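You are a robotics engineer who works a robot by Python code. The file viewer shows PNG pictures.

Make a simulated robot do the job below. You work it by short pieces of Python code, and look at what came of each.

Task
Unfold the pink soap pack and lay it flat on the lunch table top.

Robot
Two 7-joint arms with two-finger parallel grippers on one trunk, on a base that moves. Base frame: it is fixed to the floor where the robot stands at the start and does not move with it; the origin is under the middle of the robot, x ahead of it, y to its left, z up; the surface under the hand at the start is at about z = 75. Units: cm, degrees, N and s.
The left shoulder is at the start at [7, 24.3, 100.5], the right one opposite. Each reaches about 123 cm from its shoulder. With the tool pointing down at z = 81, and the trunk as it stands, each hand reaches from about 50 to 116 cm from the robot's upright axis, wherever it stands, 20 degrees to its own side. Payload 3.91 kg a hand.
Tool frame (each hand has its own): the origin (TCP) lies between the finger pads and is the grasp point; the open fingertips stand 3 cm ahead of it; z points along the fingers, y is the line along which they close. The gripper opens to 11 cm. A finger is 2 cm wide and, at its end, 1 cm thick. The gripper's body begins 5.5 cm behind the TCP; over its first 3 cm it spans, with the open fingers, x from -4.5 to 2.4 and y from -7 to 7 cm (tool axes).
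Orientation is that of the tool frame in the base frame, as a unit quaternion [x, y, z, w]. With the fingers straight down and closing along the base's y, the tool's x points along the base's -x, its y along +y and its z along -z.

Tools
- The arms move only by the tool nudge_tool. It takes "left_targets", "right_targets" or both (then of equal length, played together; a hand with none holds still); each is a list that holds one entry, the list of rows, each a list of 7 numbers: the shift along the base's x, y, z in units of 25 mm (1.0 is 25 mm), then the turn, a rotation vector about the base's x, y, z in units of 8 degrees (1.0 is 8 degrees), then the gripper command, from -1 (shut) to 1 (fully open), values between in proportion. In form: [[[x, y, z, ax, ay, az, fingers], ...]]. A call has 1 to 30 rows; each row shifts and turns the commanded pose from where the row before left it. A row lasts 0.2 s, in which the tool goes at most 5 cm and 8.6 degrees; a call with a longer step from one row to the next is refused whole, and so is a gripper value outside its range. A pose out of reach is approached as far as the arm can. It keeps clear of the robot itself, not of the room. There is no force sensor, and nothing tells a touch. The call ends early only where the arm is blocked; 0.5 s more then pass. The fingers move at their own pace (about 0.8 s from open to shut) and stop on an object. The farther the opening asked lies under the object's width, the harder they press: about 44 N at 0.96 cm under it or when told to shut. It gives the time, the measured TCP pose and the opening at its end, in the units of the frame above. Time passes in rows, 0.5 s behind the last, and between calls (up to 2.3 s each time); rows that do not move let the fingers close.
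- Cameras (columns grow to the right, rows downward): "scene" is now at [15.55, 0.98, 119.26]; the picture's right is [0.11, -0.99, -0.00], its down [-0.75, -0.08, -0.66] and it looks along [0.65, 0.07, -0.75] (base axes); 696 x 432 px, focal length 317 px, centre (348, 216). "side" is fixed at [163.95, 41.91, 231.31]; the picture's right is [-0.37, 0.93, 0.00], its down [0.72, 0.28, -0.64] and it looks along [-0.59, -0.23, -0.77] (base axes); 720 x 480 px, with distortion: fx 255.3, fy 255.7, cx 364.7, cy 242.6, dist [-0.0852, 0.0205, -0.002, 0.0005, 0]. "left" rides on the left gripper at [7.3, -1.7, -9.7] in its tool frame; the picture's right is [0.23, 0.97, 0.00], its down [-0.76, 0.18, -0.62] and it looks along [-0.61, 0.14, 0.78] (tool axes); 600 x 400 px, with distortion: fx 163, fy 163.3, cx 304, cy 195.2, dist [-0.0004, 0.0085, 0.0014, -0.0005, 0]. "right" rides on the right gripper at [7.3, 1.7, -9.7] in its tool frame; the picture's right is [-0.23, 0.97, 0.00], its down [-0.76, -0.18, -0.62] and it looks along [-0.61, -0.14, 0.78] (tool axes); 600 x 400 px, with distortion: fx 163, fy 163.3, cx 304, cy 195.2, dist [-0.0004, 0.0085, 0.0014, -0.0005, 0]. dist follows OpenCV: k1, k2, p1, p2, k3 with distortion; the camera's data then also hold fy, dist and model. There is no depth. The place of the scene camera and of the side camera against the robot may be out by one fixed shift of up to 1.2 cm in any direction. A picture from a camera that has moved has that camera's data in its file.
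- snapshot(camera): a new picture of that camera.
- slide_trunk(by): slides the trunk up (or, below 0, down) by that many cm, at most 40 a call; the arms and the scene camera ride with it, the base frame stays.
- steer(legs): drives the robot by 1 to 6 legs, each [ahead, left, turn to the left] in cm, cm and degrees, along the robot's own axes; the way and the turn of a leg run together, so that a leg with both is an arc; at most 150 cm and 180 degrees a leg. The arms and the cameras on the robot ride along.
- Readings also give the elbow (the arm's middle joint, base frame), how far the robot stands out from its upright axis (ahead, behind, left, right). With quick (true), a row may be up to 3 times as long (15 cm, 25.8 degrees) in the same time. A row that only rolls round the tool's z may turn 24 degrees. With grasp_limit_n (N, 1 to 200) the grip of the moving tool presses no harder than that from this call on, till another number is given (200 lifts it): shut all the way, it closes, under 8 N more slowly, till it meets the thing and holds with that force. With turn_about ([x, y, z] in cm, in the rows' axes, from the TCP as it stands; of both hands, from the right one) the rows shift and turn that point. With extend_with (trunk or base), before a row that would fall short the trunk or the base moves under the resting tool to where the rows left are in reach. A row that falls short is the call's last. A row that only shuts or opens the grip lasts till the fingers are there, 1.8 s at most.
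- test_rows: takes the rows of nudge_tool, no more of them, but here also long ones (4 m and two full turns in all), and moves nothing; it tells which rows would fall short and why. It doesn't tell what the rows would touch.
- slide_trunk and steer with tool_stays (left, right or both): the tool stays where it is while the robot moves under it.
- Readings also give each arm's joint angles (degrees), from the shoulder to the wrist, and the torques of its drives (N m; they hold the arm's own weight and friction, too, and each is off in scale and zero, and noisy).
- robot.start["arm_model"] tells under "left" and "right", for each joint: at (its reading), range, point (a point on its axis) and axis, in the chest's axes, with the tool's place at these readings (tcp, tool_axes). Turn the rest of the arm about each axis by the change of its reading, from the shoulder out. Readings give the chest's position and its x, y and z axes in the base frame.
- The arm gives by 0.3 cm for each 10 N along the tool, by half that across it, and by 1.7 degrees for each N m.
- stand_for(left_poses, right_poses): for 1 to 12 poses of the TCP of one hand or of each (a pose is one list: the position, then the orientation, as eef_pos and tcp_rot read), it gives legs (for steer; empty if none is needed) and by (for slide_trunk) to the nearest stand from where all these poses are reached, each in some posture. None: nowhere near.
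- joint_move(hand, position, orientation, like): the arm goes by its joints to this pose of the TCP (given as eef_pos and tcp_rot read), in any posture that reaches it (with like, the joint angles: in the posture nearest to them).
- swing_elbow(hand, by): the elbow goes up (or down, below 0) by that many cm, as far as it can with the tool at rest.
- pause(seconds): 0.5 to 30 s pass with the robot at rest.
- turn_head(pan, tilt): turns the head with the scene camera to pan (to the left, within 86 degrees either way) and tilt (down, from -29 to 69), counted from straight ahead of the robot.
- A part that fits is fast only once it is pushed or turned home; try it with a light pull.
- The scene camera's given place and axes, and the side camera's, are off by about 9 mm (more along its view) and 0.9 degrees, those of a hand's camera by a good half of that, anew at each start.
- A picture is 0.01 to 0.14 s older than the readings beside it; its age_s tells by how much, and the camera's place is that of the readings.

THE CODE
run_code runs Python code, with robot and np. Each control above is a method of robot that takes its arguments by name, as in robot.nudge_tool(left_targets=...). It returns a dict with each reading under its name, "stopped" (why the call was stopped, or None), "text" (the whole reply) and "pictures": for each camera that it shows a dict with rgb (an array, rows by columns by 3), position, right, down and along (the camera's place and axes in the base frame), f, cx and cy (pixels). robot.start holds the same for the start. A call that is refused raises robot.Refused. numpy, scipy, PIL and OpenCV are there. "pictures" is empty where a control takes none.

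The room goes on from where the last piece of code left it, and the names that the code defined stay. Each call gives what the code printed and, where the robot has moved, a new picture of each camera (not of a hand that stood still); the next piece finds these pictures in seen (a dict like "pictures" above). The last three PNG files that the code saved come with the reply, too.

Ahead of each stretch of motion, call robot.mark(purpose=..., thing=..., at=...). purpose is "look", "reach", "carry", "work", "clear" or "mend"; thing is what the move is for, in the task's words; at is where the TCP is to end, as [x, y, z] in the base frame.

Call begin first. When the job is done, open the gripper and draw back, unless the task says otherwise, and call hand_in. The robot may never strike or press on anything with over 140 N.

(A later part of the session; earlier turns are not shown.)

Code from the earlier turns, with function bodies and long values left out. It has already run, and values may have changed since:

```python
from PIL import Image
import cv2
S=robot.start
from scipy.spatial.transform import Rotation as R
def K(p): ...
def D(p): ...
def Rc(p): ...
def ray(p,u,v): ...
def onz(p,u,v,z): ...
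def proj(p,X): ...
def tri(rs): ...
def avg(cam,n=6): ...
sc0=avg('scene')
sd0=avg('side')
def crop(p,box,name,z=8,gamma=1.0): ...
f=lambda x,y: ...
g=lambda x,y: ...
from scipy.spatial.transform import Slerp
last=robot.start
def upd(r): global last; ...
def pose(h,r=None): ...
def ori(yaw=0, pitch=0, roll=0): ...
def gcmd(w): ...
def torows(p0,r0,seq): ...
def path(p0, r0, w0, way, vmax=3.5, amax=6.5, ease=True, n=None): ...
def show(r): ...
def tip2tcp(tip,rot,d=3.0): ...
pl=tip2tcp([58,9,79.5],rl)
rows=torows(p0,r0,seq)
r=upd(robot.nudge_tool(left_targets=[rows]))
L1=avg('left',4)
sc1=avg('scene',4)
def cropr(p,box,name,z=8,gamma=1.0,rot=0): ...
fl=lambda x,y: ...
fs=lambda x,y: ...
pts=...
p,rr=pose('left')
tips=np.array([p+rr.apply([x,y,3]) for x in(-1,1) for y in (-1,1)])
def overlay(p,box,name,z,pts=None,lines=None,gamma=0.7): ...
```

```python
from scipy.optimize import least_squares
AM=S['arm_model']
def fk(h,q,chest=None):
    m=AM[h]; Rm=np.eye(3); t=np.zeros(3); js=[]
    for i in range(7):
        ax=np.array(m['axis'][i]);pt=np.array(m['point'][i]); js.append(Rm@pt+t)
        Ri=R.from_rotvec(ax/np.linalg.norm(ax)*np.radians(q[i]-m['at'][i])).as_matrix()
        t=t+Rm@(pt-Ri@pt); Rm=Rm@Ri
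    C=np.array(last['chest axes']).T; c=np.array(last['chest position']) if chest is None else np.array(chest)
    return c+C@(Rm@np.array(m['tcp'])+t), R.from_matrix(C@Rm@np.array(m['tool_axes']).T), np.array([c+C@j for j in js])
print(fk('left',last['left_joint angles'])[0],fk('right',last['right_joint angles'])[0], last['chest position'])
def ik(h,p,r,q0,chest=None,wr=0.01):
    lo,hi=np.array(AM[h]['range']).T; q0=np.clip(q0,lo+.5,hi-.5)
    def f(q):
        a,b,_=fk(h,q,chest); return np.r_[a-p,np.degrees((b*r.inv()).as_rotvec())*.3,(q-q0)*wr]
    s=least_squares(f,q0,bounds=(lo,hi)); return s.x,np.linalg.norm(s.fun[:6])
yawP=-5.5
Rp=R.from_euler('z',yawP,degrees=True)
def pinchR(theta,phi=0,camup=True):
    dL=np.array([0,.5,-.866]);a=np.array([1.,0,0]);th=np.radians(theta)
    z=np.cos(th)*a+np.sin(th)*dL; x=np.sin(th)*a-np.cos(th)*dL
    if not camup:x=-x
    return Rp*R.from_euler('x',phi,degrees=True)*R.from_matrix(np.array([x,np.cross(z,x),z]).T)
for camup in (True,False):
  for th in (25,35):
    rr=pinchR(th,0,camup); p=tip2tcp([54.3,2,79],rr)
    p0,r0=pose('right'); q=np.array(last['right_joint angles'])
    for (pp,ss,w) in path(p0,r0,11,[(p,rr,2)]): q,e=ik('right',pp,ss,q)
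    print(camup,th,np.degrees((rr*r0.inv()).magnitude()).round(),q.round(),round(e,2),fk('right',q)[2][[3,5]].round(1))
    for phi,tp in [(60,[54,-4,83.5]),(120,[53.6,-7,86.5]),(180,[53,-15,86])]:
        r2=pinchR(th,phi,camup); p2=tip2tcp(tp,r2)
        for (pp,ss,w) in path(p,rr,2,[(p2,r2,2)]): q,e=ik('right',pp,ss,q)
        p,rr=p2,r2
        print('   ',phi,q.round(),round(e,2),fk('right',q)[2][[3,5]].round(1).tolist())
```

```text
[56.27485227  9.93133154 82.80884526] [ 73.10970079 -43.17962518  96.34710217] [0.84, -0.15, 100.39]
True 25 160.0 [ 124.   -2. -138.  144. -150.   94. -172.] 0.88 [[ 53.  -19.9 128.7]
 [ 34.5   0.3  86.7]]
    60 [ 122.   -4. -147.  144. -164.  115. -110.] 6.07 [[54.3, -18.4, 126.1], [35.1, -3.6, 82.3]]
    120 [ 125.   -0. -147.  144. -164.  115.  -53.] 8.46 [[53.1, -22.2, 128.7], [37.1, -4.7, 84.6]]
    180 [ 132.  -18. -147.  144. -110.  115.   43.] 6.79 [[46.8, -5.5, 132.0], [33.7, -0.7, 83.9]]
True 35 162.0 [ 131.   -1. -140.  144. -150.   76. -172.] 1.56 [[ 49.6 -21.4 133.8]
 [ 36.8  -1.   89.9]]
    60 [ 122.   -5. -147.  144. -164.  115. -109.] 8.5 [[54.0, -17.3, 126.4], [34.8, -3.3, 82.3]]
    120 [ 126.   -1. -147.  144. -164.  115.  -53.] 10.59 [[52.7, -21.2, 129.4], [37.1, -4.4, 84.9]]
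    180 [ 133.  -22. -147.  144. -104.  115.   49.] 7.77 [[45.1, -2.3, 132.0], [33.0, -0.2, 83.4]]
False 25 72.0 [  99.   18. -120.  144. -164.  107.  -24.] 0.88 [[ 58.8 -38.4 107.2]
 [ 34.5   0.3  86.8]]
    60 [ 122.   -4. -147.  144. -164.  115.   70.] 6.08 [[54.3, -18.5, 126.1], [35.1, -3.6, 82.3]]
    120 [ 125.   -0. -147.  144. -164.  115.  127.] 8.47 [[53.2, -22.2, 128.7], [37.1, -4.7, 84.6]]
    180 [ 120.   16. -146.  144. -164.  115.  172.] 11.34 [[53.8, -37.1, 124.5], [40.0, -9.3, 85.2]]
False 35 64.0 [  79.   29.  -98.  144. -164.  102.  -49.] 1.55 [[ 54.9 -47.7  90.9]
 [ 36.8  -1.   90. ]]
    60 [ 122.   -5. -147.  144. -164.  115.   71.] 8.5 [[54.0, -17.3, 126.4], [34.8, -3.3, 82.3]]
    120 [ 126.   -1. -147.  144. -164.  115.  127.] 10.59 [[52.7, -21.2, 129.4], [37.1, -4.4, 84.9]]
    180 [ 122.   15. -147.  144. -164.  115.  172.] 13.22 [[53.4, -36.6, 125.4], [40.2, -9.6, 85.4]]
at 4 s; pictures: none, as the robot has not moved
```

```python
c0=np.array(last['chest position'])
def evalpath(h,poses,q,chest,p0,r0):
    out=[]
    for (p,rr) in poses:
        me=0
        for (pp,ss,w) in path(p0,r0,11,[(p,rr,2)],vmax=6,amax=12,ease=False): q,e=ik(h,pp,ss,q,chest); me=max(me,e)
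        p0,r0=p,rr; out.append((q.round().astype(int).tolist(),round(me,2),fk(h,q,chest)[2][[3,5]].round().astype(int).tolist()))
    return out
th=30
poses=[(tip2tcp(tp,pinchR(th,phi,False)),pinchR(th,phi,False)) for phi,tp in [(0,[54.3,2,79]),(60,[54,-3,83.5]),(120,[53.6,-7,87]),(170,[53,-11,88])]]
for d in [(-15,0,0),(-22,0,0),(-30,0,0),(-22,10,0),(-22,0,8)]:
    ch=c0+d; p0,r0=pose('right')
    print(d)
    for o in evalpath('right',poses,np.array(last['right_joint angles']),ch,p0+d,r0): print('  R',o)
    p0,r0=pose('left')
    for o in evalpath('left',[(np.array([61.5,5,78.5]),ori(-95.5))],np.array(last['left_joint angles']),ch,p0+d,r0): print('  L',o)
for uv in [(470,187),(515,198),(510,249),(457,235),(300,200),(320,185)]: print(uv,onz(sd0,*uv,70).round(),onz(sd0,*uv,0).round())
print(last['stands out'])
```

```text
(-15, 0, 0)
  R ([92, 32, -107, 131, -164, 84, -45], np.float64(0.24), [[40, -50, 101], [35, -2, 89]])
  R ([128, 6, -147, 135, -164, 87, 60], np.float64(6.88), [[36, -28, 132], [32, -4, 88]])
  R ([123, 4, -147, 133, -164, 115, 124], np.float64(8.05), [[39, -27, 127], [32, -3, 84]])
  R ([123, 10, -147, 133, -164, 115, 171], np.float64(7.02), [[39, -32, 127], [34, -6, 85]])
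  L ([77, 31, -76, 101, 80, -99, -28], np.float64(0.01), [[39, 49, 91], [62, 5, 97]])
(-22, 0, 0)
  R ([86, 33, -100, 123, -164, 78, -53], np.float64(0.23), [[32, -51, 97], [35, -2, 89]])
  R ([9, -23, -2, 127, -159, 56, -125], np.float64(2.56), [[-4, -3, 52], [34, -12, 84]])
  R ([4, -23, -3, 123, -138, 22, -92], np.float64(0.01), [[-8, -3, 51], [34, -11, 77]])
  R ([4, -23, -9, 121, -88, -12, -102], np.float64(1.34), [[-8, -3, 51], [35, -5, 77]])
  L ([78, 28, -76, 90, 80, -98, -35], np.float64(0.01), [[34, 46, 91], [62, 5, 97]])
(-30, 0, 0)
  R ([79, 33, -91, 113, -164, 71, -63], np.float64(0.18), [[24, -50, 92], [35, -2, 89]])
  R ([17, -18, -2, 117, -159, 52, -121], np.float64(1.97), [[-5, -8, 52], [34, -12, 84]])
  R ([12, -23, 1, 114, -133, 21, -97], np.float64(0.01), [[-9, -3, 53], [34, -11, 77]])
  R ([12, -23, -4, 112, -89, -11, -100], np.float64(0.48), [[-9, -3, 53], [34, -5, 78]])
  L ([80, 23, -77, 76, 79, -97, -44], np.float64(0.01), [[28, 42, 92], [61, 5, 97]])
(-22, 10, 0)
  R ([78, 46, -90, 127, -164, 72, -63], np.float64(0.59), [[24, -51, 92], [35, -2, 89]])
  R ([12, 10, -8, 129, -156, 48, -95], np.float64(1.27), [[-1, -23, 49], [34, -12, 84]])
  R ([6, -11, 2, 125, -138, 23, -78], np.float64(0.0), [[-6, -4, 48], [34, -11, 77]])
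  R ([6, -23, 4, 124, -164, 7, -20], np.float64(0.85), [[-6, 7, 51], [35, -6, 77]])
  L ([79, 19, -78, 85, 79, -97, -31], np.float64(0.01), [[37, 48, 92], [62, 5, 97]])
(-22, 0, 8)
  R ([109, 17, -135, 120, -164, 70, -18], np.float64(0.51), [[35, -38, 123], [35, -1, 89]])
  R ([119, 8, -147, 124, -164, 82, 55], np.float64(8.44), [[34, -30, 132], [33, -3, 90]])
  R ([112, 5, -147, 120, -164, 115, 124], np.float64(9.89), [[36, -27, 126], [32, 0, 84]])
  R ([112, 9, -147, 120, -164, 115, 172], np.float64(8.36), [[36, -31, 126], [34, -3, 84]])
  L ([74, 28, -79, 89, 76, -93, -36], np.float64(0.01), [[33, 46, 96], [62, 5, 97]])
(470, 187) [-68.  65.  70.] [-168.   76.   -0.]
(515, 198) [-68. 110.  70.] [-168.  140.    0.]
(510, 249) [  2. 107.  70.] [-68. 135.   0.]
(457, 235) [ 3. 63. 70.] [-66.  71.   0.]
(300, 200) [ 14. -84.  70.] [ -51. -139.    0.]
(320, 185) [-14. -77.  70.] [ -91. -129.    0.]
[80.7, 27.0, 72.4, 79.2]
at 4 s; pictures: none, as the robot has not moved
```

```python
def fing(h,r,w=None):
    p,rr=pose(h,r); w=r[h+'_gripper_width'] if w is None else w
    L=[]
    for s in(-1,1):
        L.append([p+rr.apply([x,s*w/2,z]) for x,z in[(1,-3),(1,3),(-1,3),(-1,-3)]])
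        L.append([p+rr.apply([1,s*y,z]) for y,z in[(w/2,3),(w/2+1,3),(w/2+1,1)]])
    return L
overlay(S['pictures']['left'],(130,130,430,260),'a.png',5,lines=fing('left',S),gamma=.5)
overlay(S['pictures']['right'],(170,125,470,255),'b.png',5,lines=fing('right',S),gamma=.5)
overlay(sc0,(130,10,240,90),'c1.png',7,lines=fing('left',S),gamma=.5)
overlay(sc0,(575,10,696,95),'c2.png',7,lines=fing('right',S),gamma=.5)
a=Image.open('c1.png');b=Image.open('c2.png');c=Image.new('RGB',(a.width+b.width,b.height));c.paste(a,(0,0));c.paste(b,(a.width,0));c.save('c.png')
import os;os.remove('c1.png');os.remove('c2.png')
```

```text
at 4 s; pictures: a.png, b.png, c.png
```

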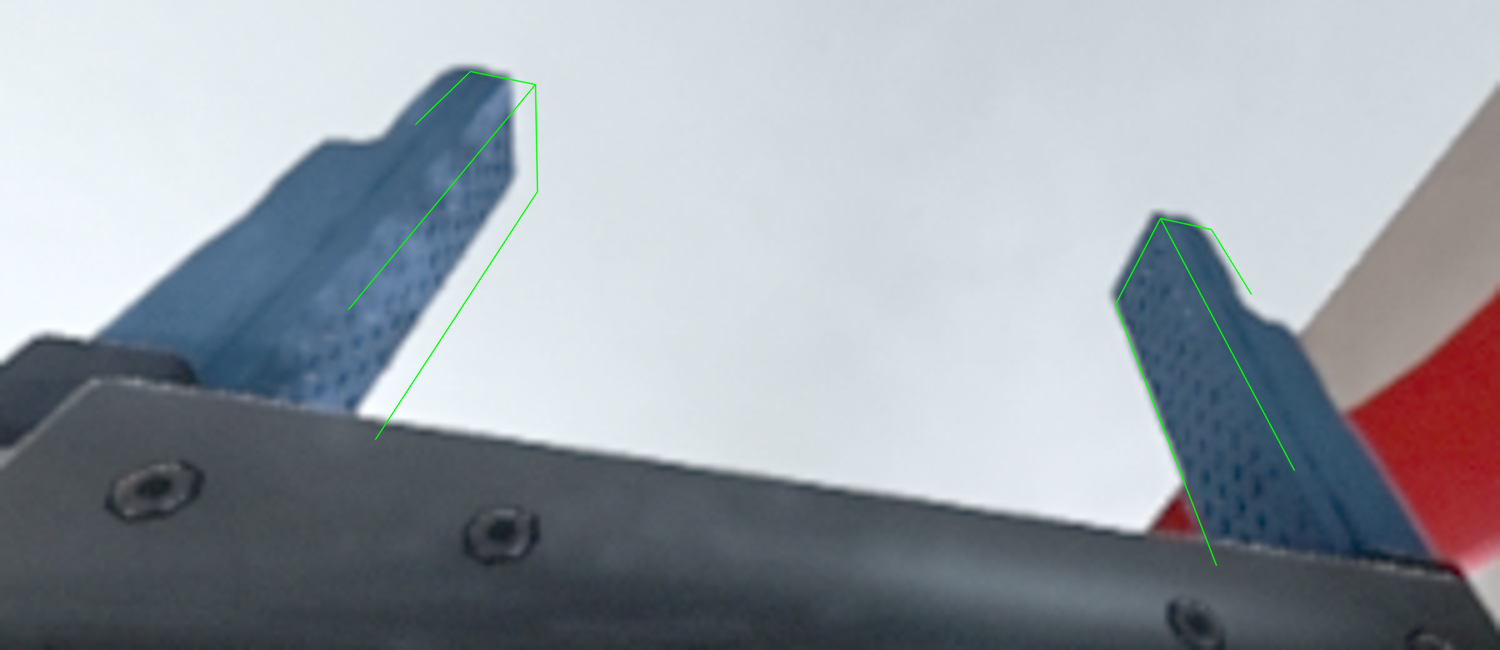

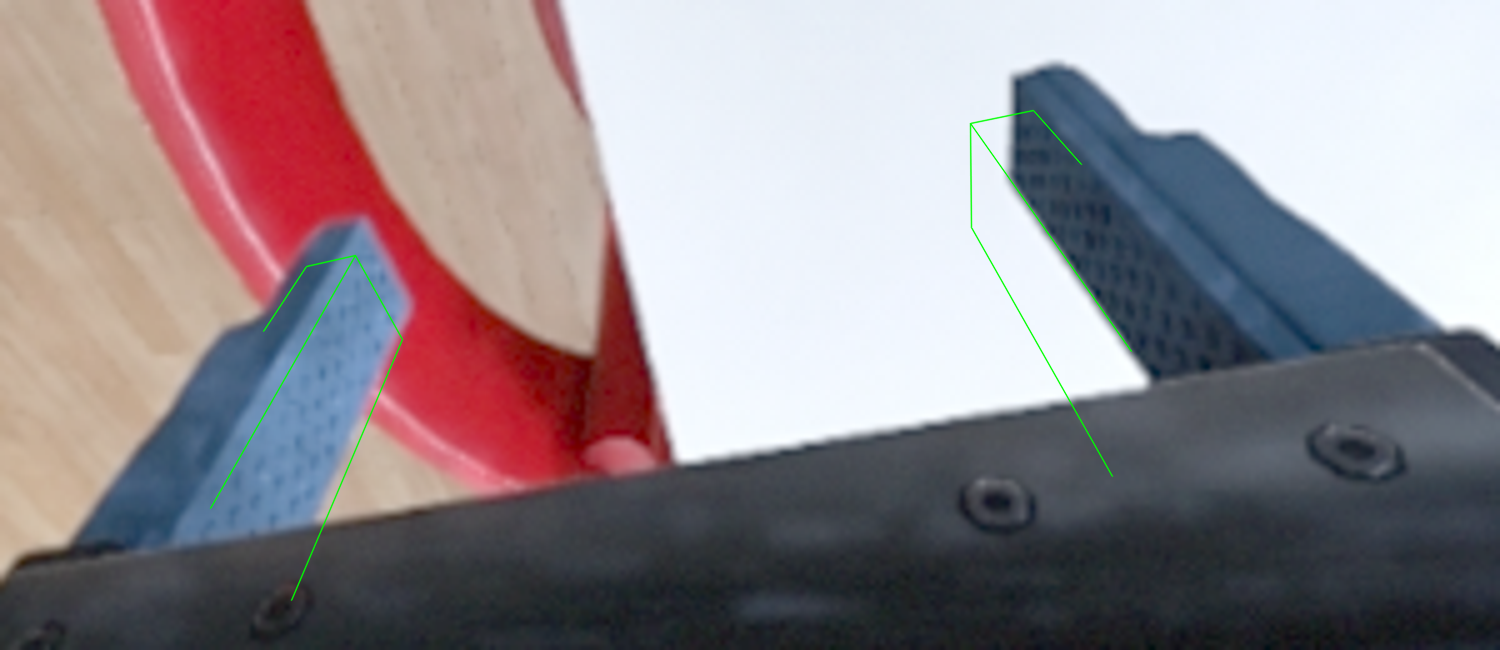

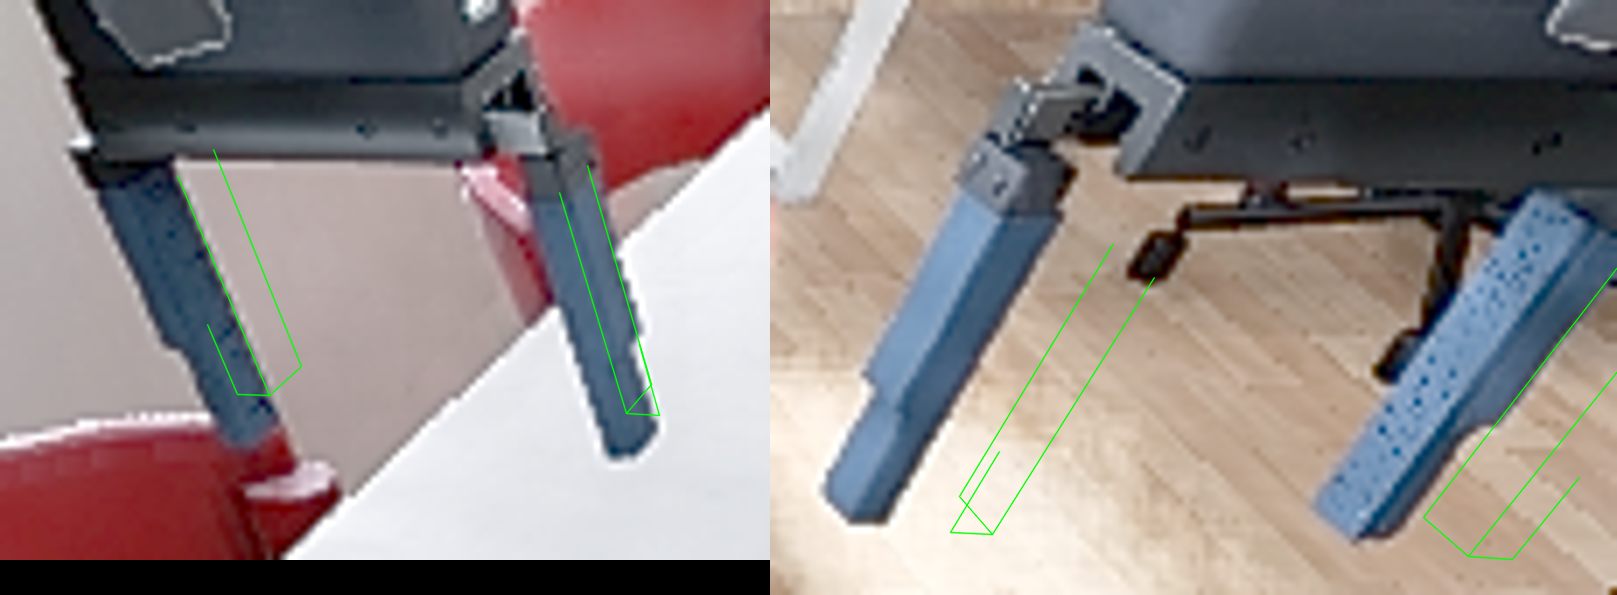

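```python
def corr(p,c):
    q=dict(p); M=Rc(p); M2=R.from_rotvec(np.radians(c[3:6])).as_matrix()@M
    q['position']=np.array(p['position'])+M.T@c[:3]; q['right'],q['down'],q['along']=M2; return q
PN=['x0','y0','yaw','zt','W','H','L','oh','led','s','sx','sz','sy1','sy2','slo','shi','sa']
P0=np.array([55.5,0,-5.5,75,4.6,8,14,1.3,1.5,.13,2.4,-6.5,2.5,4.5,.4,.65,0.1])
PS=np.array([3,3,5,1,2,2,3,1,1,.2,1,2,2,2,.3,.3,.5])
def pk(P,a,b,c): return np.array([P['x0'],P['y0'],P['zt']])+R.from_euler('z',P['yaw'],degrees=True).apply([a,b,c])
def lidpt(P,a,s,side=1): return pk(P,a,side*P['W']*(1-s),.2+s*(P['H']-.2))
FE={'flapN':lambda P:pk(P,0,P['W']+P['led'],.15),'flapF':lambda P:pk(P,P['L'],P['W']+P['led'],.15),'chLo':lambda P:lidpt(P,0,0),
'chHi':lambda P:lidpt(P,-P['oh'],P['s']),'RN':lambda P:lidpt(P,-P['oh'],P['s'],-1),'ridgeN':lambda P:lidpt(P,-P['oh'],1),'ridgeF':lambda P:lidpt(P,P['L']+P['oh'],1),
'RF':lambda P:lidpt(P,P['L']+P['oh'],P['s'],-1),'RFlo':lambda P:lidpt(P,P['L'],0,-1),'RNlo':lambda P:lidpt(P,0,0,-1),
'slotLo':lambda P:lidpt(P,P['sa'],P['slo']),'slotHi':lambda P:lidpt(P,P['sa'],P['shi'])}
OBS=[]
def px(o,z): return lambda x,y:(o[0]+x/z-.5,o[1]+y/z-.5)
def tool(h,r,v):
    p,rr=pose(h,r); return (lambda P:p+rr.apply(v(P) if callable(v) else v))
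def ob(cam,pic,fn,uv,sig=.7,name=''): OBS.append((cam,pic,fn,np.array(uv),sig,name))
f=px((130,130),5);pic=S['pictures']['left']
for v,uv in[([1,-5.5,3],(511,76)),([-1,-5.5,3],(515,176)),([1,5.5,3],(1157,212)),([-1,5.5,3],(1112,293))]: ob('left',pic,tool('left',S,v),f(*uv),.5,'lf')
scr=[lambda P:[P['sx'],-P['sy2'],P['sz']],lambda P:[P['sx'],-P['sy1'],P['sz']],lambda P:[P['sx'],P['sy1'],P['sz']],lambda P:[P['sx'],P['sy2'],P['sz']]]
for v,uv in zip(scr,[(155,489),(502,534),(1196,622),(1431,645)]): ob('left',pic,tool('left',S,v),f(*uv),1,'lscr')
f=px((170,125),5);pic=S['pictures']['right']
for v,uv in[([1,-5.5,3],(364,215)),([-1,-5.5,3],(413,302)),([1,5.5,3],(1012,76)),([-1,5.5,3],(1010,177))]: ob('right',pic,tool('right',S,v),f(*uv),.5,'rf')
for v,uv in zip(scr,[(38,641),(281,611),(997,502),(1356,450)]): ob('right',pic,tool('right',S,v),f(*uv),1,'rscr')
f=px((130,10),7)
for v,uv in[([1,5.5,3],(250,450)),([-1,5.5,3],(280,425)),([1,-5.5,3],(605,457)),([-1,-6.4,2.9],(660,430))]: ob('scene',sc0,tool('left',S,v),f(*uv),1,'sl')
f=px((575-110,10),7)
for v,uv in[([1,5.5,3],(888,522)),([-1,6.4,2.9],(823,490)),([1,-5.5,3],(1355,541)),([-1,-5.5,3],(1313,503))]: ob('scene',sc0,tool('right',S,v),f(*uv),1,'sr')
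r1=last; f=px((290,140),10)
for v,uv in[([1,-.85,2.9],(345,495)),([-1,-.85,2.9],(415,425))]: ob('scene',sc1,tool('left',r1,v),f(*uv),.7,'sl1')
for n in ['flapN','chLo','chHi','RN','ridgeN','slotLo','slotHi']:
    ob('left',L1,FE[n],fl(*pts[n][0]),.7,n); ob('scene',sc0,FE[n],fs(*pts[n][1]),.8,n)
for n,uv in dict(flapF=(245,442),ridgeF=(592,102),RF=(765,435),RFlo=(782,510)).items(): ob('scene',sc0,FE[n],fs(*uv),1,n)
CAMS=['scene','left','right']; CS={'scene':[.9,.9,1.2,.7,.7,.7],'left':[.4,.4,.5,.45,.45,.45],'right':[.4,.4,.5,.45,.45,.45]}
def solve(verbose=True):
    global P,CC
    n=len(PN)
    def un(x): return dict(zip(PN,x[:n])),{c:x[n+6*i:n+6*i+6] for i,c in enumerate(CAMS)}
    def res(x):
        P,CC=un(x); e=[(proj(corr(pic,CC[c]),fn(P))[0]-uv)/s for c,pic,fn,uv,s,_ in OBS]
        return np.r_[np.concatenate(e),(x[:n]-P0)/PS,np.concatenate([CC[c]/CS[c] for c in CAMS])]
    s=least_squares(res,np.r_[P0,np.zeros(18)],loss='soft_l1',f_scale=1.5); P,CC=un(s.x)
    sd=np.sqrt(np.diag(np.linalg.inv(s.jac.T@s.jac)))
    print({k:(round(float(v),2),round(float(e),2)) for (k,v),e in zip(P.items(),sd)}); print({k:v.round(2).tolist() for k,v in CC.items()})
    if verbose: print([(o[0][0]+':'+o[5],(s.fun[2*i:2*i+2]*o[4]).round(1).tolist()) for i,o in enumerate(OBS)])
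solve()
```

```text
{'x0': (54.75, 0.11), 'y0': (-1.75, 0.14), 'yaw': (-6.19, 0.48), 'zt': (74.98, 0.13), 'W': (4.93, 0.09), 'H': (8.53, 0.12), 'L': (14.12, 0.26), 'oh': (1.37, 0.09), 'led': (1.72, 0.1), 's': (0.13, 0.01), 'sx': (2.28, 0.16), 'sz': (-6.19, 0.12), 'sy1': (2.52, 0.08), 'sy2': (4.57, 0.15), 'slo': (0.42, 0.01), 'shi': (0.67, 0.01), 'sa': (0.08, 0.08)}
{'scene': [0.55, 1.2, -1.09, -1.13, -0.17, -1.08], 'left': [0.18, -0.1, 0.28, 0.98, -0.08, -0.14], 'right': [-0.37, 0.55, 0.67, 0.35, 0.17, 0.04]}
[('l:lf', [0.2, -1.1]), ('l:lf', [0.5, 0.8]), ('l:lf', [-0.3, -1.0]), ('l:lf', [-0.5, 0.3]), ('l:lscr', [0.2, -0.4]), ('l:lscr', [-0.4, -0.6]), ('l:lscr', [-0.4, 0.1]), ('l:lscr', [0.5, 2.0]), ('r:rf', [-0.0, -0.2]), ('r:rf', [-0.1, 0.5]), ('r:rf', [0.1, -1.1]), ('r:rf', [-0.0, 1.5]), ('r:rscr', [-0.2, 0.6]), ('r:rscr', [0.4, -0.8]), ('r:rscr', [0.2, -0.1]), ('r:rscr', [-0.4, 0.1]), ('s:sl', [0.6, -0.3]), ('s:sl', [0.7, -0.8]), ('s:sl', [-0.1, 0.3]), ('s:sl', [-0.6, -0.3]), ('s:sr', [0.7, 0.4]), ('s:sr', [0.4, -0.8]), ('s:sr', [-0.3, -0.4]), ('s:sr', [-0.6, -0.1]), ('s:sl1', [-0.6, -0.0]), ('s:sl1', [-0.1, -0.7]), ('l:flapN', [0.1, 0.5]), ('s:flapN', [-0.3, -0.2]), ('l:chLo', [-0.0, -0.4]), ('s:chLo', [0.5, 0.9]), ('l:chHi', [1.4, -0.4]), ('s:chHi', [-0.3, 0.1]), ('l:RN', [-1.2, 0.8]), ('s:RN', [-2.1, -0.6]), ('l:ridgeN', [-0.1, 0.6]), ('s:ridgeN', [0.2, 0.8]), ('l:slotLo', [0.1, -0.0]), ('s:slotLo', [1.3, 0.5]), ('l:slotHi', [0.1, 0.0]), ('s:slotHi', [1.6, 0.8]), ('s:flapF', [0.3, 0.4]), ('s:ridgeF', [-0.0, 1.0]), ('s:RF', [-0.7, -1.2]), ('s:RFlo', [-0.5, -0.3])]
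at 4 s; pictures: none, as the robot has not moved
```

```python
import time
def rotm(ax,a):
    x,y,z=ax;c=np.cos(a);s=np.sin(a);C=1-c
    return np.array([[c+x*x*C,x*y*C-z*s,x*z*C+y*s],[y*x*C+z*s,c+y*y*C,y*z*C-x*s],[z*x*C-y*s,z*y*C+x*s,c+z*z*C]])
MM={h:(np.array(AM[h]['axis'])/np.linalg.norm(AM[h]['axis'],axis=1)[:,None],np.array(AM[h]['point']),np.array(AM[h]['at']),np.array(AM[h]['tcp']),R.from_matrix(np.array(AM[h]['tool_axes']).T).as_matrix(),np.array(AM[h]['range'])) for h in('left','right')}
def fkc(h,q):
    ax,pt,at,tcp,ta,_=MM[h];Rm=np.eye(3);t=np.zeros(3);js=[];axs=[]
    for i in range(7):
        js.append(Rm@pt[i]+t);axs.append(Rm@ax[i]);Ri=rotm(ax[i],np.radians(q[i]-at[i]));t=t+Rm@(pt[i]-Ri@pt[i]);Rm=Rm@Ri
    return Rm@tcp+t,Rm@ta,np.array(js),np.array(axs)
def ik2(h,p,Rt,q,it=25,null=None):
    q=np.array(q,float);rg=MM[h][5]
    for k in range(it):
        a,b,js,axs=fkc(h,q);e=np.r_[p-a,20*R.from_matrix(Rt@b.T).as_rotvec()]
        if np.linalg.norm(e)<.02:break
        J=np.r_[np.cross(axs,a-js).T,20*axs.T]
        dq=np.degrees(J.T@np.linalg.solve(J@J.T+1*np.eye(6),e));m=np.abs(dq).max()
        q=q+dq*min(1,25/m)
    return q,np.linalg.norm(e),js
def margin(h,q):
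    rg=MM[h][5];return np.min(np.minimum(q-rg[:,0],rg[:,1]-q))
def tochest(p,rr,b):
    Rb=R.from_euler('z',b[2],degrees=True)*R.from_euler('y',-.53,degrees=True); c=np.array([b[0],b[1],100.4+b[3]])
    return Rb.inv().apply(p-c),(Rb.inv()*rr).as_matrix(),(lambda x:Rb.apply(x)+c)
rng=np.random.default_rng(0)
th=30
KP=[(0,[53.9,1.2,79.2]),(30,[53.8,-1,82.5]),(60,[53.6,-3.5,84.5]),(90,[53.4,-5.5,86.5]),(120,[53.2,-7.5,88]),(150,[53,-11.5,89])]
def search(b,th=30,n=40):
    ps=[tochest(tip2tcp(tp,pinchR(th,phi,False)),pinchR(th,phi,False),b) for phi,tp in KP];out=[]
    for i in range(n):
        rg=MM['right'][5];q=rng.uniform(rg[:,0],rg[:,1]);qs=[];el=[]
        for k,(p,Rt,back) in enumerate(ps):
            q,e,js=ik2('right',p,Rt,q,40)
            if k==0:q=(q+180)%360-180
            if e>.1 or margin('right',q)<0:break
            qs.append(q);el.append(back(js[3]))
        if qs: out.append((len(qs),min(margin('right',x) for x in qs),qs,el))
    out.sort(key=lambda o:(-o[0],-o[1]));return out
t=time.time()
for b in [(1,0,0,0),(-14,0,0,0),(-22,0,0,0),(-14,15,0,0),(-22,15,0,0),(-22,0,0,12),(-22,15,0,12),(-14,15,0,15),(-22,25,-15,10)]:
    o=search(b,n=60);print(b,len(o))
    for x in o[:2]:print('   ',x[0],round(x[1]),x[2][0].round().astype(int),x[2][-1].round().astype(int),x[3][0].round(),x[3][-1].round())
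print(time.time()-t)
```

```text
(1, 0, 0, 0) 0
(-14, 0, 0, 0) 20
    6 1 [ 33  22 -49 132  -3 -90  80] [ -5 -22  -8 131   7  -8 147] [ 23. -42.  60.] [-7. -3. 51.]
    6 1 [ 33  22 -49 132  -3 -90  80] [ -5 -22  -8 131   7  -8 147] [ 23. -42.  60.] [-7. -3. 51.]
(-22, 0, 0, 0) 12
    6 3 [ 48  28 -59 123   5 -83  92] [  4 -20  -6 122 -11  -8 168] [ 22. -47.  70.] [-8. -6. 50.]
    6 3 [ 46  27 -57 123   4 -83  90] [  4 -20  -5 122  -7  -8 163] [ 22. -46.  68.] [-8. -5. 51.]
(-14, 15, 0, 0) 14
    6 5 [ 22  32 -31 138   8 -81  72] [  0 -17  10 134  42 -19 126] [ 13. -37.  59.] [-3.  6. 49.]
    6 5 [ 27  39 -38 138   9 -80  80] [ -1 -12   7 134  30 -15 142] [ 15. -41.  64.] [-4.  2. 48.]
(-22, 15, 0, 0) 16
    6 11 [ 42  45 -51 128  13 -72  90] [  6  -7   5 125  12 -12 161] [ 14. -45.  73.] [-5. -3. 48.]
    6 9 [ 31  36 -37 128  11 -75  76] [  7 -14   9 125  36 -15 133] [ 11. -39.  64.] [-5.  3. 49.]
(-22, 0, 0, 12) 9
    6 16 [ 11   0 -26 118 -12 -67  49] [  1  -2 -15 115  74  18  95] [ -2. -22.  60.] [-11. -21.  59.]
    6 9 [  7  -8 -21 118 -13 -65  40] [  0  -3 -15 115  72  17  96] [ -5. -16.  60.] [-11. -21.  59.]
(-22, 15, 0, 12) 14
    6 20 [ 15  27 -29 123   3 -64  66] [ -1   2  -1 117  65   7 114] [  1. -32.  67.] [-12. -11.  59.]
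    6 20 [ 23  37 -40 123   2 -64  80] [ -1  -2   2 117  39   4 138] [  5. -40.  73.] [-12.  -8.  59.]
(-14, 15, 0, 15) 17
    6 13 [  1  20 -21 130  -1 -63  57] [ -9  18 -11 123  79  25 107] [ -2. -26.  64.] [-12. -25.  64.]
    6 13 [  7  30 -30 130  -3 -63  71] [-11   4  -2 123  54  11 125] [  2. -35.  69.] [-13. -13.  62.]
(-22, 25, -15, 10) 14
    6 27 [ 25  25 -37 117  15 -59  59] [ 13  22 -25 110  92  22 106] [ -4. -27.  67.] [-12. -22.  62.]
    6 27 [ 30  30 -43 117  14 -58  66] [ 10  12 -16 110  83  11 108] [ -3. -31.  71.] [-12. -13.  59.]
3.5695009231567383
at 4 s; pictures: none, as the robot has not moved
```

```python
yawP=P['yaw'];Rp=R.from_euler('z',yawP,degrees=True)
def rot2(v,deg):
    a=np.radians(deg);return np.array([v[0]*np.cos(a)-v[1]*np.sin(a),v[0]*np.sin(a)+v[1]*np.cos(a)])
def lidstate(P,al,be,r):
    # al: opening of right hinge, be: opening of ridge; r: distance from ridge. (b,c) on the mid-plane
    W=P['W']-.1;H=P['H']-.2;h=np.array([-W,.1]);rd=h+rot2(np.array([W,H-.1]),al)
    d=rot2(np.array([W,-(H-.1)])/np.hypot(W,H-.1),al+be);return rd+r*d,rd,d
for th in (35,45,55,65):
  for b in [(0.84,-.15,0,0),(0.84,-.15,0,10),(-10,-.15,0,0)]:
    q=np.array(last['right_joint angles']);p0,r0=pose('right');p0=p0+[b[0]-.84,0,b[3]];print(th,b)
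    for al,be in [(0,0),(20,10),(35,10),(50,10)]:
        bc,_,_=lidstate(P,al,be,6.8);rr=pinchR(th,al+be,False);p=tip2tcp(pk(P,-1.0,*bc),rr)
        for pp,ss,w in path(p0,r0,0,[(p,rr,0)],vmax=5,amax=10,ease=False):
            a,Rt,back=tochest(pp,ss,b);q,e,js=ik2('right',a,Rt,q)
        p0,r0=p,rr;print('    ',al+be,q.round().astype(int),round(e,2),back(js[3]).round(),back(js[5]).round())
```

```text
35 (0.84, -0.15, 0, 0)
     0 [  50   30  -76  146 -179  103  -73] 0.0 [ 45. -48.  71.] [36. -3. 88.]
     30 [  41   36  -68  149 -187   83  -55] 0.0 [ 38. -54.  68.] [35. -8. 87.]
     45 [  35   40  -64  150 -193   72  -43] 0.0 [ 34. -57.  66.] [ 35. -11.  86.]
     60 [  27   43  -58  151 -202   60  -29] 0.0 [ 28. -59.  65.] [ 34. -13.  84.]
35 (0.84, -0.15, 0, 10)
     0 [  38   33  -78  141 -191   93  -75] 0.0 [ 37. -51.  74.] [36. -3. 88.]
     30 [  30   39  -70  143 -199   72  -53] 0.0 [ 31. -56.  73.] [35. -8. 87.]
     45 [  24   42  -66  144 -206   60  -39] 0.0 [ 26. -58.  73.] [ 35. -11.  86.]
     60 [  16   45  -59  144 -216   50  -23] 0.0 [ 21. -60.  72.] [ 34. -13.  84.]
35 (-10, -0.15, 0, 0)
     0 [  51   32  -69  135 -173   92  -78] 0.0 [ 35. -50.  72.] [36. -3. 88.]
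     30 [  41   36  -60  138 -179   72  -59] 0.0 [ 28. -53.  68.] [35. -8. 87.]
     45 [  34   38  -54  139 -184   62  -49] 0.0 [ 24. -55.  65.] [ 35. -11.  86.]
     60 [  26   38  -47  140 -191   51  -38] 0.0 [ 18. -56.  62.] [ 34. -13.  84.]
45 (0.84, -0.15, 0, 0)
     0 [  51   32  -71  146 -164   99  -73] 0.0 [ 45. -50.  72.] [38. -4. 91.]
     30 [  40   40  -62  149 -173   74  -59] 0.0 [ 37. -56.  69.] [ 37. -11.  89.]
     45 [  32   44  -56  150 -180   60  -49] 0.0 [ 31. -59.  67.] [ 37. -14.  87.]
     60 [  21   46  -49  150 -189   46  -37] 0.0 [ 24. -61.  65.] [ 36. -17.  84.]
45 (0.84, -0.15, 0, 10)
     0 [  39   34  -74  141 -177   90  -77] 0.0 [ 38. -52.  76.] [38. -4. 91.]
     30 [  29   42  -65  144 -185   63  -59] 0.0 [ 30. -58.  75.] [ 37. -11.  89.]
     45 [  21   45  -59  144 -193   49  -47] 0.0 [ 24. -61.  74.] [ 37. -14.  87.]
     60 [  10   45  -49  143 -203   34  -32] 0.0 [ 17. -61.  72.] [ 36. -17.  84.]
45 (-10, -0.15, 0, 0)
     0 [  52   33  -66  134 -159   89  -80] 0.0 [ 35. -51.  74.] [38. -4. 91.]
     30 [  41   38  -55  137 -165   65  -66] 0.0 [ 27. -55.  69.] [ 37. -11.  89.]
     45 [  33   40  -49  138 -169   52  -57] 0.0 [ 22. -57.  66.] [ 37. -14.  87.]
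     60 [  23   40  -41  138 -175   39  -49] 0.0 [ 16. -57.  62.] [ 36. -17.  84.]
55 (0.84, -0.15, 0, 0)
     0 [  52   34  -67  144 -150   94  -75] 0.0 [ 45. -52.  74.] [41. -6. 93.]
     30 [  39   42  -56  148 -158   66  -65] 0.0 [ 35. -58.  70.] [ 40. -13.  90.]
     45 [  29   46  -50  148 -164   50  -58] 0.0 [ 29. -61.  68.] [ 39. -17.  88.]
     60 [  17   47  -41  147 -171   34  -50] 0.0 [ 22. -62.  65.] [ 39. -19.  84.]
55 (0.84, -0.15, 0, 10)
     0 [  41   36  -70  141 -162   86  -79] 0.0 [ 39. -53.  77.] [41. -6. 93.]
     30 [  29   44  -60  143 -169   55  -67] 0.0 [ 29. -60.  76.] [ 40. -13.  90.]
     45 [  20   47  -53  143 -175   39  -58] 0.0 [ 23. -62.  75.] [ 39. -17.  88.]
     60 [   8   47  -43  141 -182   22  -49] 0.0 [ 15. -62.  73.] [ 39. -19.  84.]
55 (-10, -0.15, 0, 0)
     0 [  53   34  -63  132 -146   86  -83] 0.0 [ 35. -52.  75.] [41. -6. 93.]
     30 [  41   40  -51  135 -149   59  -74] 0.0 [ 27. -57.  70.] [ 40. -13.  90.]
     45 [  32   42  -45  136 -152   45  -69] 0.0 [ 21. -59.  67.] [ 39. -17.  88.]
     60 [  23   42  -38  136 -155   30  -64] 0.0 [ 16. -59.  64.] [ 39. -19.  84.]
65 (0.84, -0.15, 0, 0)
     0 [  53   36  -63  142 -136   90  -78] 0.0 [ 45. -53.  75.] [44. -7. 95.]
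     30 [  38   44  -52  145 -142   60  -74] 0.0 [ 35. -60.  70.] [ 43. -15.  91.]
     45 [  29   48  -46  145 -144   42  -71] 0.0 [ 28. -63.  69.] [ 43. -19.  88.]
     60 [  18   50  -39  144 -147   24  -69] 0.0 [ 22. -64.  67.] [ 42. -22.  84.]
65 (0.84, -0.15, 0, 10)
     0 [  43   37  -67  139 -148   83  -82] 0.0 [ 39. -54.  79.] [44. -7. 95.]
     30 [  30   46  -56  141 -151   50  -77] 0.0 [ 29. -61.  77.] [ 43. -15.  91.]
     45 [  21   50  -51  140 -153   31  -74] 0.0 [ 23. -64.  77.] [ 43. -19.  88.]
     60 [  12   51  -45  138 -155   13  -70] 0.0 [ 18. -65.  76.] [ 42. -22.  84.]
65 (-10, -0.15, 0, 0)
     0 [  54   35  -60  130 -132   84  -87] 0.0 [ 35. -53.  76.] [44. -7. 95.]
     30 [  41   41  -49  133 -133   56  -84] 0.0 [ 27. -58.  71.] [ 43. -15.  91.]
     45 [  33   43  -43  133 -131   40  -84] 0.0 [ 21. -60.  68.] [ 43. -19.  88.]
     60 [  26   45  -39  132 -128   23  -85] 0.0 [ 17. -61.  66.] [ 42. -22.  84.]
at 4 s; pictures: none, as the robot has not moved
```

```python
def farR(theta,phi=0):
    dL=np.array([0,.5,-.866]);a=np.array([1.,0,0]);th=np.radians(theta)
    z=-np.cos(th)*a+np.sin(th)*dL; x=np.sin(th)*a+np.cos(th)*dL
    return R.from_euler('z',P['yaw'],degrees=True)*R.from_euler('x',phi,degrees=True)*R.from_matrix(np.array([x,np.cross(z,x),z]).T)
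def gripper_pts(p,rr,h='right'):
    s=1 if h=='right' else -1
    body=[[x,y,z] for x in(-4.5,2.4) for y in(-7,7) for z in(-5.5,-8.5)]
    cam=[[7.3+dx,s*1.7+dy,-9.7+dz] for dx in(-2.2,2.2) for dy in(-2.2,2.2) for dz in(-2.5,1)]
    return p+rr.apply(body),p+rr.apply(cam)
b=(0.84,-.15,0,0)
for th in (30,40,50):
    q=np.array(last['right_joint angles']);p0,r0=pose('right');print(th)
    for k,(al,be) in enumerate([(0,0),(20,10),(45,15),(60,30),(75,35)]):
        bc,_,_=lidstate(P,al,be,6.8);rr=farR(th,al+be);p=tip2tcp(pk(P,P['L']+1.0,*bc),rr)
        way=[(p,rr,0)] if k else [(np.array([80,-22,92]),ori(-80,-10,20),0),(p,rr,0)]
        for pp,ss,w in path(p0,r0,0,way,vmax=5,amax=10,ease=False):
            a,Rt,back=tochest(pp,ss,b);q,e,js=ik2('right',a,Rt,q)
        bd,cm=gripper_pts(p,rr)
        p0,r0=p,rr;print('    ',al+be,q.round().astype(int),round(e,2),back(js[3]).round(),back(js[5]).round(),'body',bd[:,2].min().round(1),'cam',cm[:,2].min().round(1))
```

```text
30
     0 [ 59  21 -56  80 -54 115  61] 0.0 [ 53. -41.  76.] [88. -7. 87.] body 75.8 cam 73.4
     30 [ 52  21 -45  82 -49 110  43] 0.0 [ 50. -41.  72.] [ 88. -12.  87.] body 76.1 cam 76.5
     60 [ 45  19 -34  84 -41 109  25] 0.0 [ 47. -40.  67.] [ 87. -17.  84.] body 77.4 cam 80.5
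     90 [ 40  14 -25  83 -32 112   9] 0.0 [ 44. -36.  63.] [ 87. -19.  81.] body 75.9 cam 81.8
     110 [ 37  10 -18  82 -25 116  -1] 0.0 [ 42. -33.  61.] [ 87. -20.  79.] body 75.2 cam 82.2
40
     0 [ 57  22 -53  85 -63 111  62] 0.0 [ 52. -42.  76.] [86. -9. 90.] body 77.1 cam 75.7
     30 [ 50  23 -42  88 -55 104  44] 0.0 [ 48. -43.  71.] [ 86. -15.  88.] body 76.9 cam 77.8
     60 [ 42  20 -30  88 -46 102  27] 0.0 [ 44. -41.  65.] [ 85. -20.  84.] body 77.4 cam 80.5
     90 [ 36  14 -20  87 -35 104  11] 0.0 [ 41. -36.  60.] [ 85. -21.  80.] body 75.3 cam 80.5
     110 [ 32   9 -14  85 -27 107   2] 0.0 [ 39. -32.  58.] [ 85. -21.  76.] body 74.3 cam 80.1
50
     0 [ 56  24 -50  91 -71 107  63] 0.0 [ 51. -44.  75.] [ 83. -10.  92.] body 78.2 cam 78.0
     30 [ 47  24 -38  93 -62  97  46] 0.0 [ 46. -45.  69.] [ 83. -17.  90.] body 77.5 cam 79.2
     60 [ 38  21 -26  93 -51  94  29] 0.0 [ 42. -42.  63.] [ 82. -22.  84.] body 77.4 cam 80.5
     90 [ 31  14 -16  91 -38  95  13] 0.0 [ 38. -36.  58.] [ 82. -23.  78.] body 74.9 cam 79.3
     110 [ 28   8 -10  89 -29  99   4] 0.0 [ 36. -31.  55.] [ 82. -23.  74.] body 73.6 cam 78.2
at 4 s; pictures: none, as the robot has not moved
```

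```python
def ik3(h,p,rr,q,b,ez):
    a,Rt,back=tochest(p,rr,b)
    def f(q):
        x,M,js,_=fkc(h,q);return np.r_[x-a,20*R.from_matrix(M@Rt.T).as_rotvec(),.3*(back(js[3])[2]-ez)]
    s=least_squares(f,q);js=fkc(h,s.x)[2];return s.x,np.linalg.norm(s.fun),back(js)
for b in[(0.84,-.15,0,0),(0.84,-.15,0,8)]:
 for th in (35,45):
  for ez in (90,100):
    q=np.array([59,21,-56,80,-54,115,61.]);print(b[3],th,ez)
    for k,(al,be) in enumerate([(0,0),(20,10),(45,15),(60,30)]):
        bc,_,_=lidstate(P,al,be,6.8);rr=farR(th,al+be);p=tip2tcp(pk(P,P['L']+1.0,*bc),rr)
        q,e,js=ik3('right',p,rr,q,b,ez);print('    ',al+be,q.round().astype(int),round(e,2),js[3].round(),js[5].round())
rr=farR(42,0);bc,_,_=lidstate(P,0,0,6.8);p=tip2tcp(pk(P,P['L']+4.5,*bc),rr);p0,r0=pose('right')
seq=path(p0,r0,11,[(np.array([79,-20,93]),ori(-75,-10,15),5),(p+[0,0,5],rr,2)],amax=7);rows=torows(p0,r0,seq);print(len(rows))
t=robot.test_rows(right_targets=[rows]);print({k:v for k,v in t.items() if k!='pictures'})
```

```text
0 35 90
     0 [ 76  28 -83  83 -42  98  49] 0.0 [ 55. -47.  90.] [87. -8. 88.]
     30 [ 76  33 -84  85 -28  90  23] 0.0 [ 53. -50.  90.] [ 87. -13.  87.]
     60 [ 75  37 -87  86 -11  89  -6] 0.0 [ 51. -54.  90.] [ 86. -18.  84.]
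     90 [ 75  37 -91  85   6  97 -34] 0.0 [ 51. -54.  90.] [ 86. -20.  81.]
0 35 100
     0 [  89   27 -104   83  -29   91   38] 0.0 [ 57. -46. 100.] [87. -8. 88.]
     30 [  89   32 -105   85  -14   85   11] 0.0 [ 55. -50. 100.] [ 87. -13.  87.]
     60 [  90   35 -109   86    3   88  -18] 0.0 [ 53. -52. 100.] [ 86. -18.  84.]
     90 [  90   35 -114   85   17   99  -47] 0.0 [ 53. -52. 100.] [ 86. -20.  81.]
0 45 90
     0 [ 76  31 -81  88 -49  92  52] 0.0 [ 54. -49.  90.] [85. -9. 91.]
     30 [ 75  36 -82  90 -32  80  26] 0.0 [ 51. -54.  90.] [ 84. -16.  89.]
     60 [ 74  41 -86  91 -10  79  -6] 0.0 [ 49. -57.  90.] [ 84. -21.  84.]
     90 [ 75  41 -93  89  11  88 -36] 0.0 [ 49. -57.  90.] [ 83. -22.  79.]
0 45 100
     0 [  89   31 -101   88  -37   83   43] 0.0 [ 55. -49. 100.] [85. -9. 91.]
     30 [  89   36 -103   90  -18   75   14] 0.0 [ 53. -53. 100.] [ 84. -16.  89.]
     60 [  90   39 -109   91    4   78  -19] 0.0 [ 51. -56. 100.] [ 84. -21.  84.]
     90 [  90   38 -116   89   24   92  -48] 0.0 [ 52. -55. 100.] [ 83. -22.  79.]
8 35 90
     0 [ 66  26 -76  80 -51 101  48] 0.0 [ 53. -45.  90.] [87. -8. 88.]
     30 [ 65  31 -76  82 -37  93  23] 0.0 [ 52. -49.  90.] [ 87. -13.  87.]
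     60 [ 65  34 -78  82 -20  92  -5] 0.0 [ 50. -52.  90.] [ 86. -18.  84.]
     90 [ 65  35 -82  81  -3  99 -33] 0.0 [ 49. -52.  90.] [ 86. -20.  81.]
8 35 100
     0 [ 80  27 -98  80 -38  92  39] 0.0 [ 56. -45. 100.] [87. -8. 88.]
     30 [ 79  31 -98  82 -23  86  12] 0.0 [ 54. -49. 100.] [ 87. -13.  87.]
     60 [  79   35 -101   82   -6   89  -18] 0.0 [ 53. -52. 100.] [ 86. -18.  84.]
     90 [  80   34 -107   81   10  100  -46] 0.0 [ 53. -52. 100.] [ 86. -20.  81.]
8 45 90
     0 [ 65  29 -74  86 -58  95  51] 0.0 [ 52. -47.  90.] [85. -9. 91.]
     30 [ 64  34 -74  88 -41  83  25] 0.0 [ 50. -52.  90.] [ 84. -16.  89.]
     60 [ 63  38 -78  87 -19  81  -5] 0.0 [ 47. -55.  90.] [ 84. -21.  84.]
     90 [ 64  39 -84  84   2  90 -34] 0.0 [ 47. -55.  90.] [ 83. -22.  79.]
8 45 100
     0 [ 79  30 -94  86 -45  84  43] 0.0 [ 55. -48. 100.] [85. -9. 91.]
     30 [ 79  35 -96  88 -27  76  14] 0.0 [ 52. -53. 100.] [ 84. -16.  89.]
     60 [  79   39 -101   87   -4   79  -18] 0.0 [ 51. -55. 100.] [ 84. -21.  84.]
     90 [  79   37 -108   84   16   93  -47] 0.0 [ 51. -54. 100.] [ 83. -22.  79.]
34
Traceback (most recent call last):
  File "code15", line 16, in <module>
    t=robot.test_rows(right_targets=[rows]);print({k:v for k,v in t.items() if k!='pictures'})
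Refused: the rows must be a list of 1 to 30 entries
at 4 s; pictures: none, as the robot has not moved
```

```python
def topk(X): return R.from_euler('z',P['yaw'],degrees=True).inv().apply(np.array(X)-[P['x0'],P['y0'],P['zt']])
def cc(cam,p): return corr(p,CC[cam])
for uv in[(935,292),(1090,435)]: print(topk(onz(cc('left',L1),*fl(*uv),75.2)).round(2))
for uv in[(292,505),(275,552),(233,735),(215,785)]: print(topk(onz(cc('scene',sc0),*fs(*uv),75.2)).round(2))
rL=ori(-90+P['yaw']); bL=P['W']+P['led']+.4
pL=tip2tcp(pk(P,4.6,bL+.3,1.8),rL); print(pL)
rR=farR(40,0);bc,_,_=lidstate(P,0,0,6.8);pR=tip2tcp(pk(P,P['L']+4.5,*bc),rR);print(pR)
p0,r0=pose('right'); midR=(np.array([80,-20,92.]),ori(-75,-5,10),6)
sR=path(p0,r0,11,[midR],amax=7.4,ease=False); p0l,r0l=pose('left')
sL=path(p0l,r0l,0,[((p0l+pL)/2+[0,1,.7],Slerp([0,1],R.concatenate([r0l,rL]))(.5),3),(pL,rL,5.8)],n=len(sR))
rowsR=torows(p0,r0,sR);rowsL=torows(p0l,r0l,sL);print(len(sR))
t=robot.test_rows(right_targets=[rowsR],left_targets=[rowsL]);print({k:v for k,v in t.items() if k!='pictures'})
```

```text
[1.95 5.01 0.22]
[4.84 5.1  0.22]
[12.23  5.34  0.22]
[10.63  5.44  0.22]
[4.92 5.32 0.22]
[3.45 5.42 0.22]
[60.11703573  5.0647096  79.77698208]
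[75.81274429 -1.54144563 79.1148744 ]
11
{'stopped': None, 'text': 'every row is in reach', 'every row is in reach': ''}
at 4 s; pictures: scene, side
```

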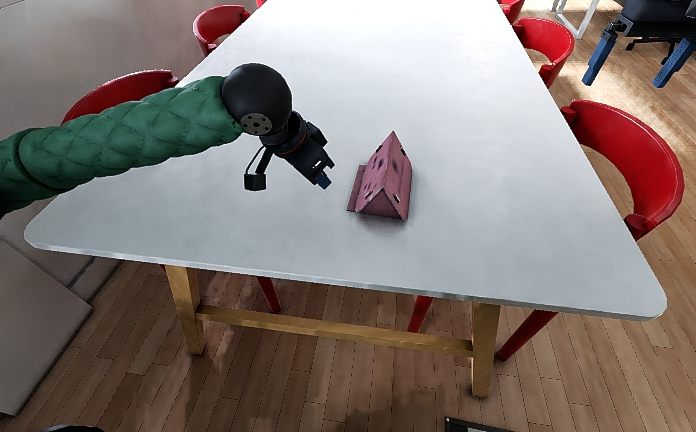

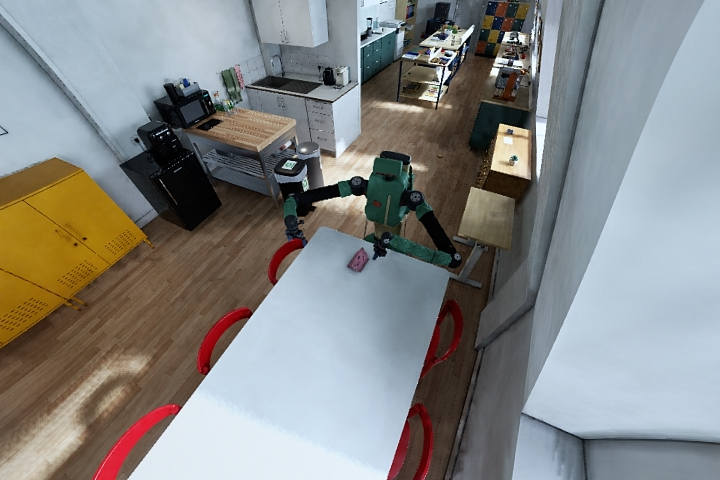

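```python
robot.mark(purpose="reach",thing="pink soap pack (ledge and roof edge)",at=[float(x) for x in pL])
r=upd(robot.nudge_tool(left_targets=[rowsL],right_targets=[rowsR])); show(r); r2=r
L2=avg('left',4); sc2=avg('scene',4); R2=avg('right',3)
cropr(L2,(200,110,420,240),'a.png',7,0.7,180)
```

```text
t 6.6 stopped None
left [60.12, 5.1, 79.46] [0.743, 0.669, -0.002, -0.002] w 5.79 q [75.4, 36.7, -75.6, 123.9, 82.9, -101.0, -11.1] tq [50.34, 7.94, 13.58, 4.58, -0.19, 0.75, -0.68] elb [51.43, 53.81, 90.11]
right [80.0, -19.81, 91.85] [0.603, 0.792, 0.094, 0.021] w 6.06 q [82.8, 45.4, -68.7, 104.0, -94.9, 96.1, -48.7] tq [47.05, 1.47, 23.17, 2.17, -0.01, -0.45, 0.22] elb [47.19, -60.31, 96.85]
at 7 s; pictures: scene, right, left, side, a.png
```

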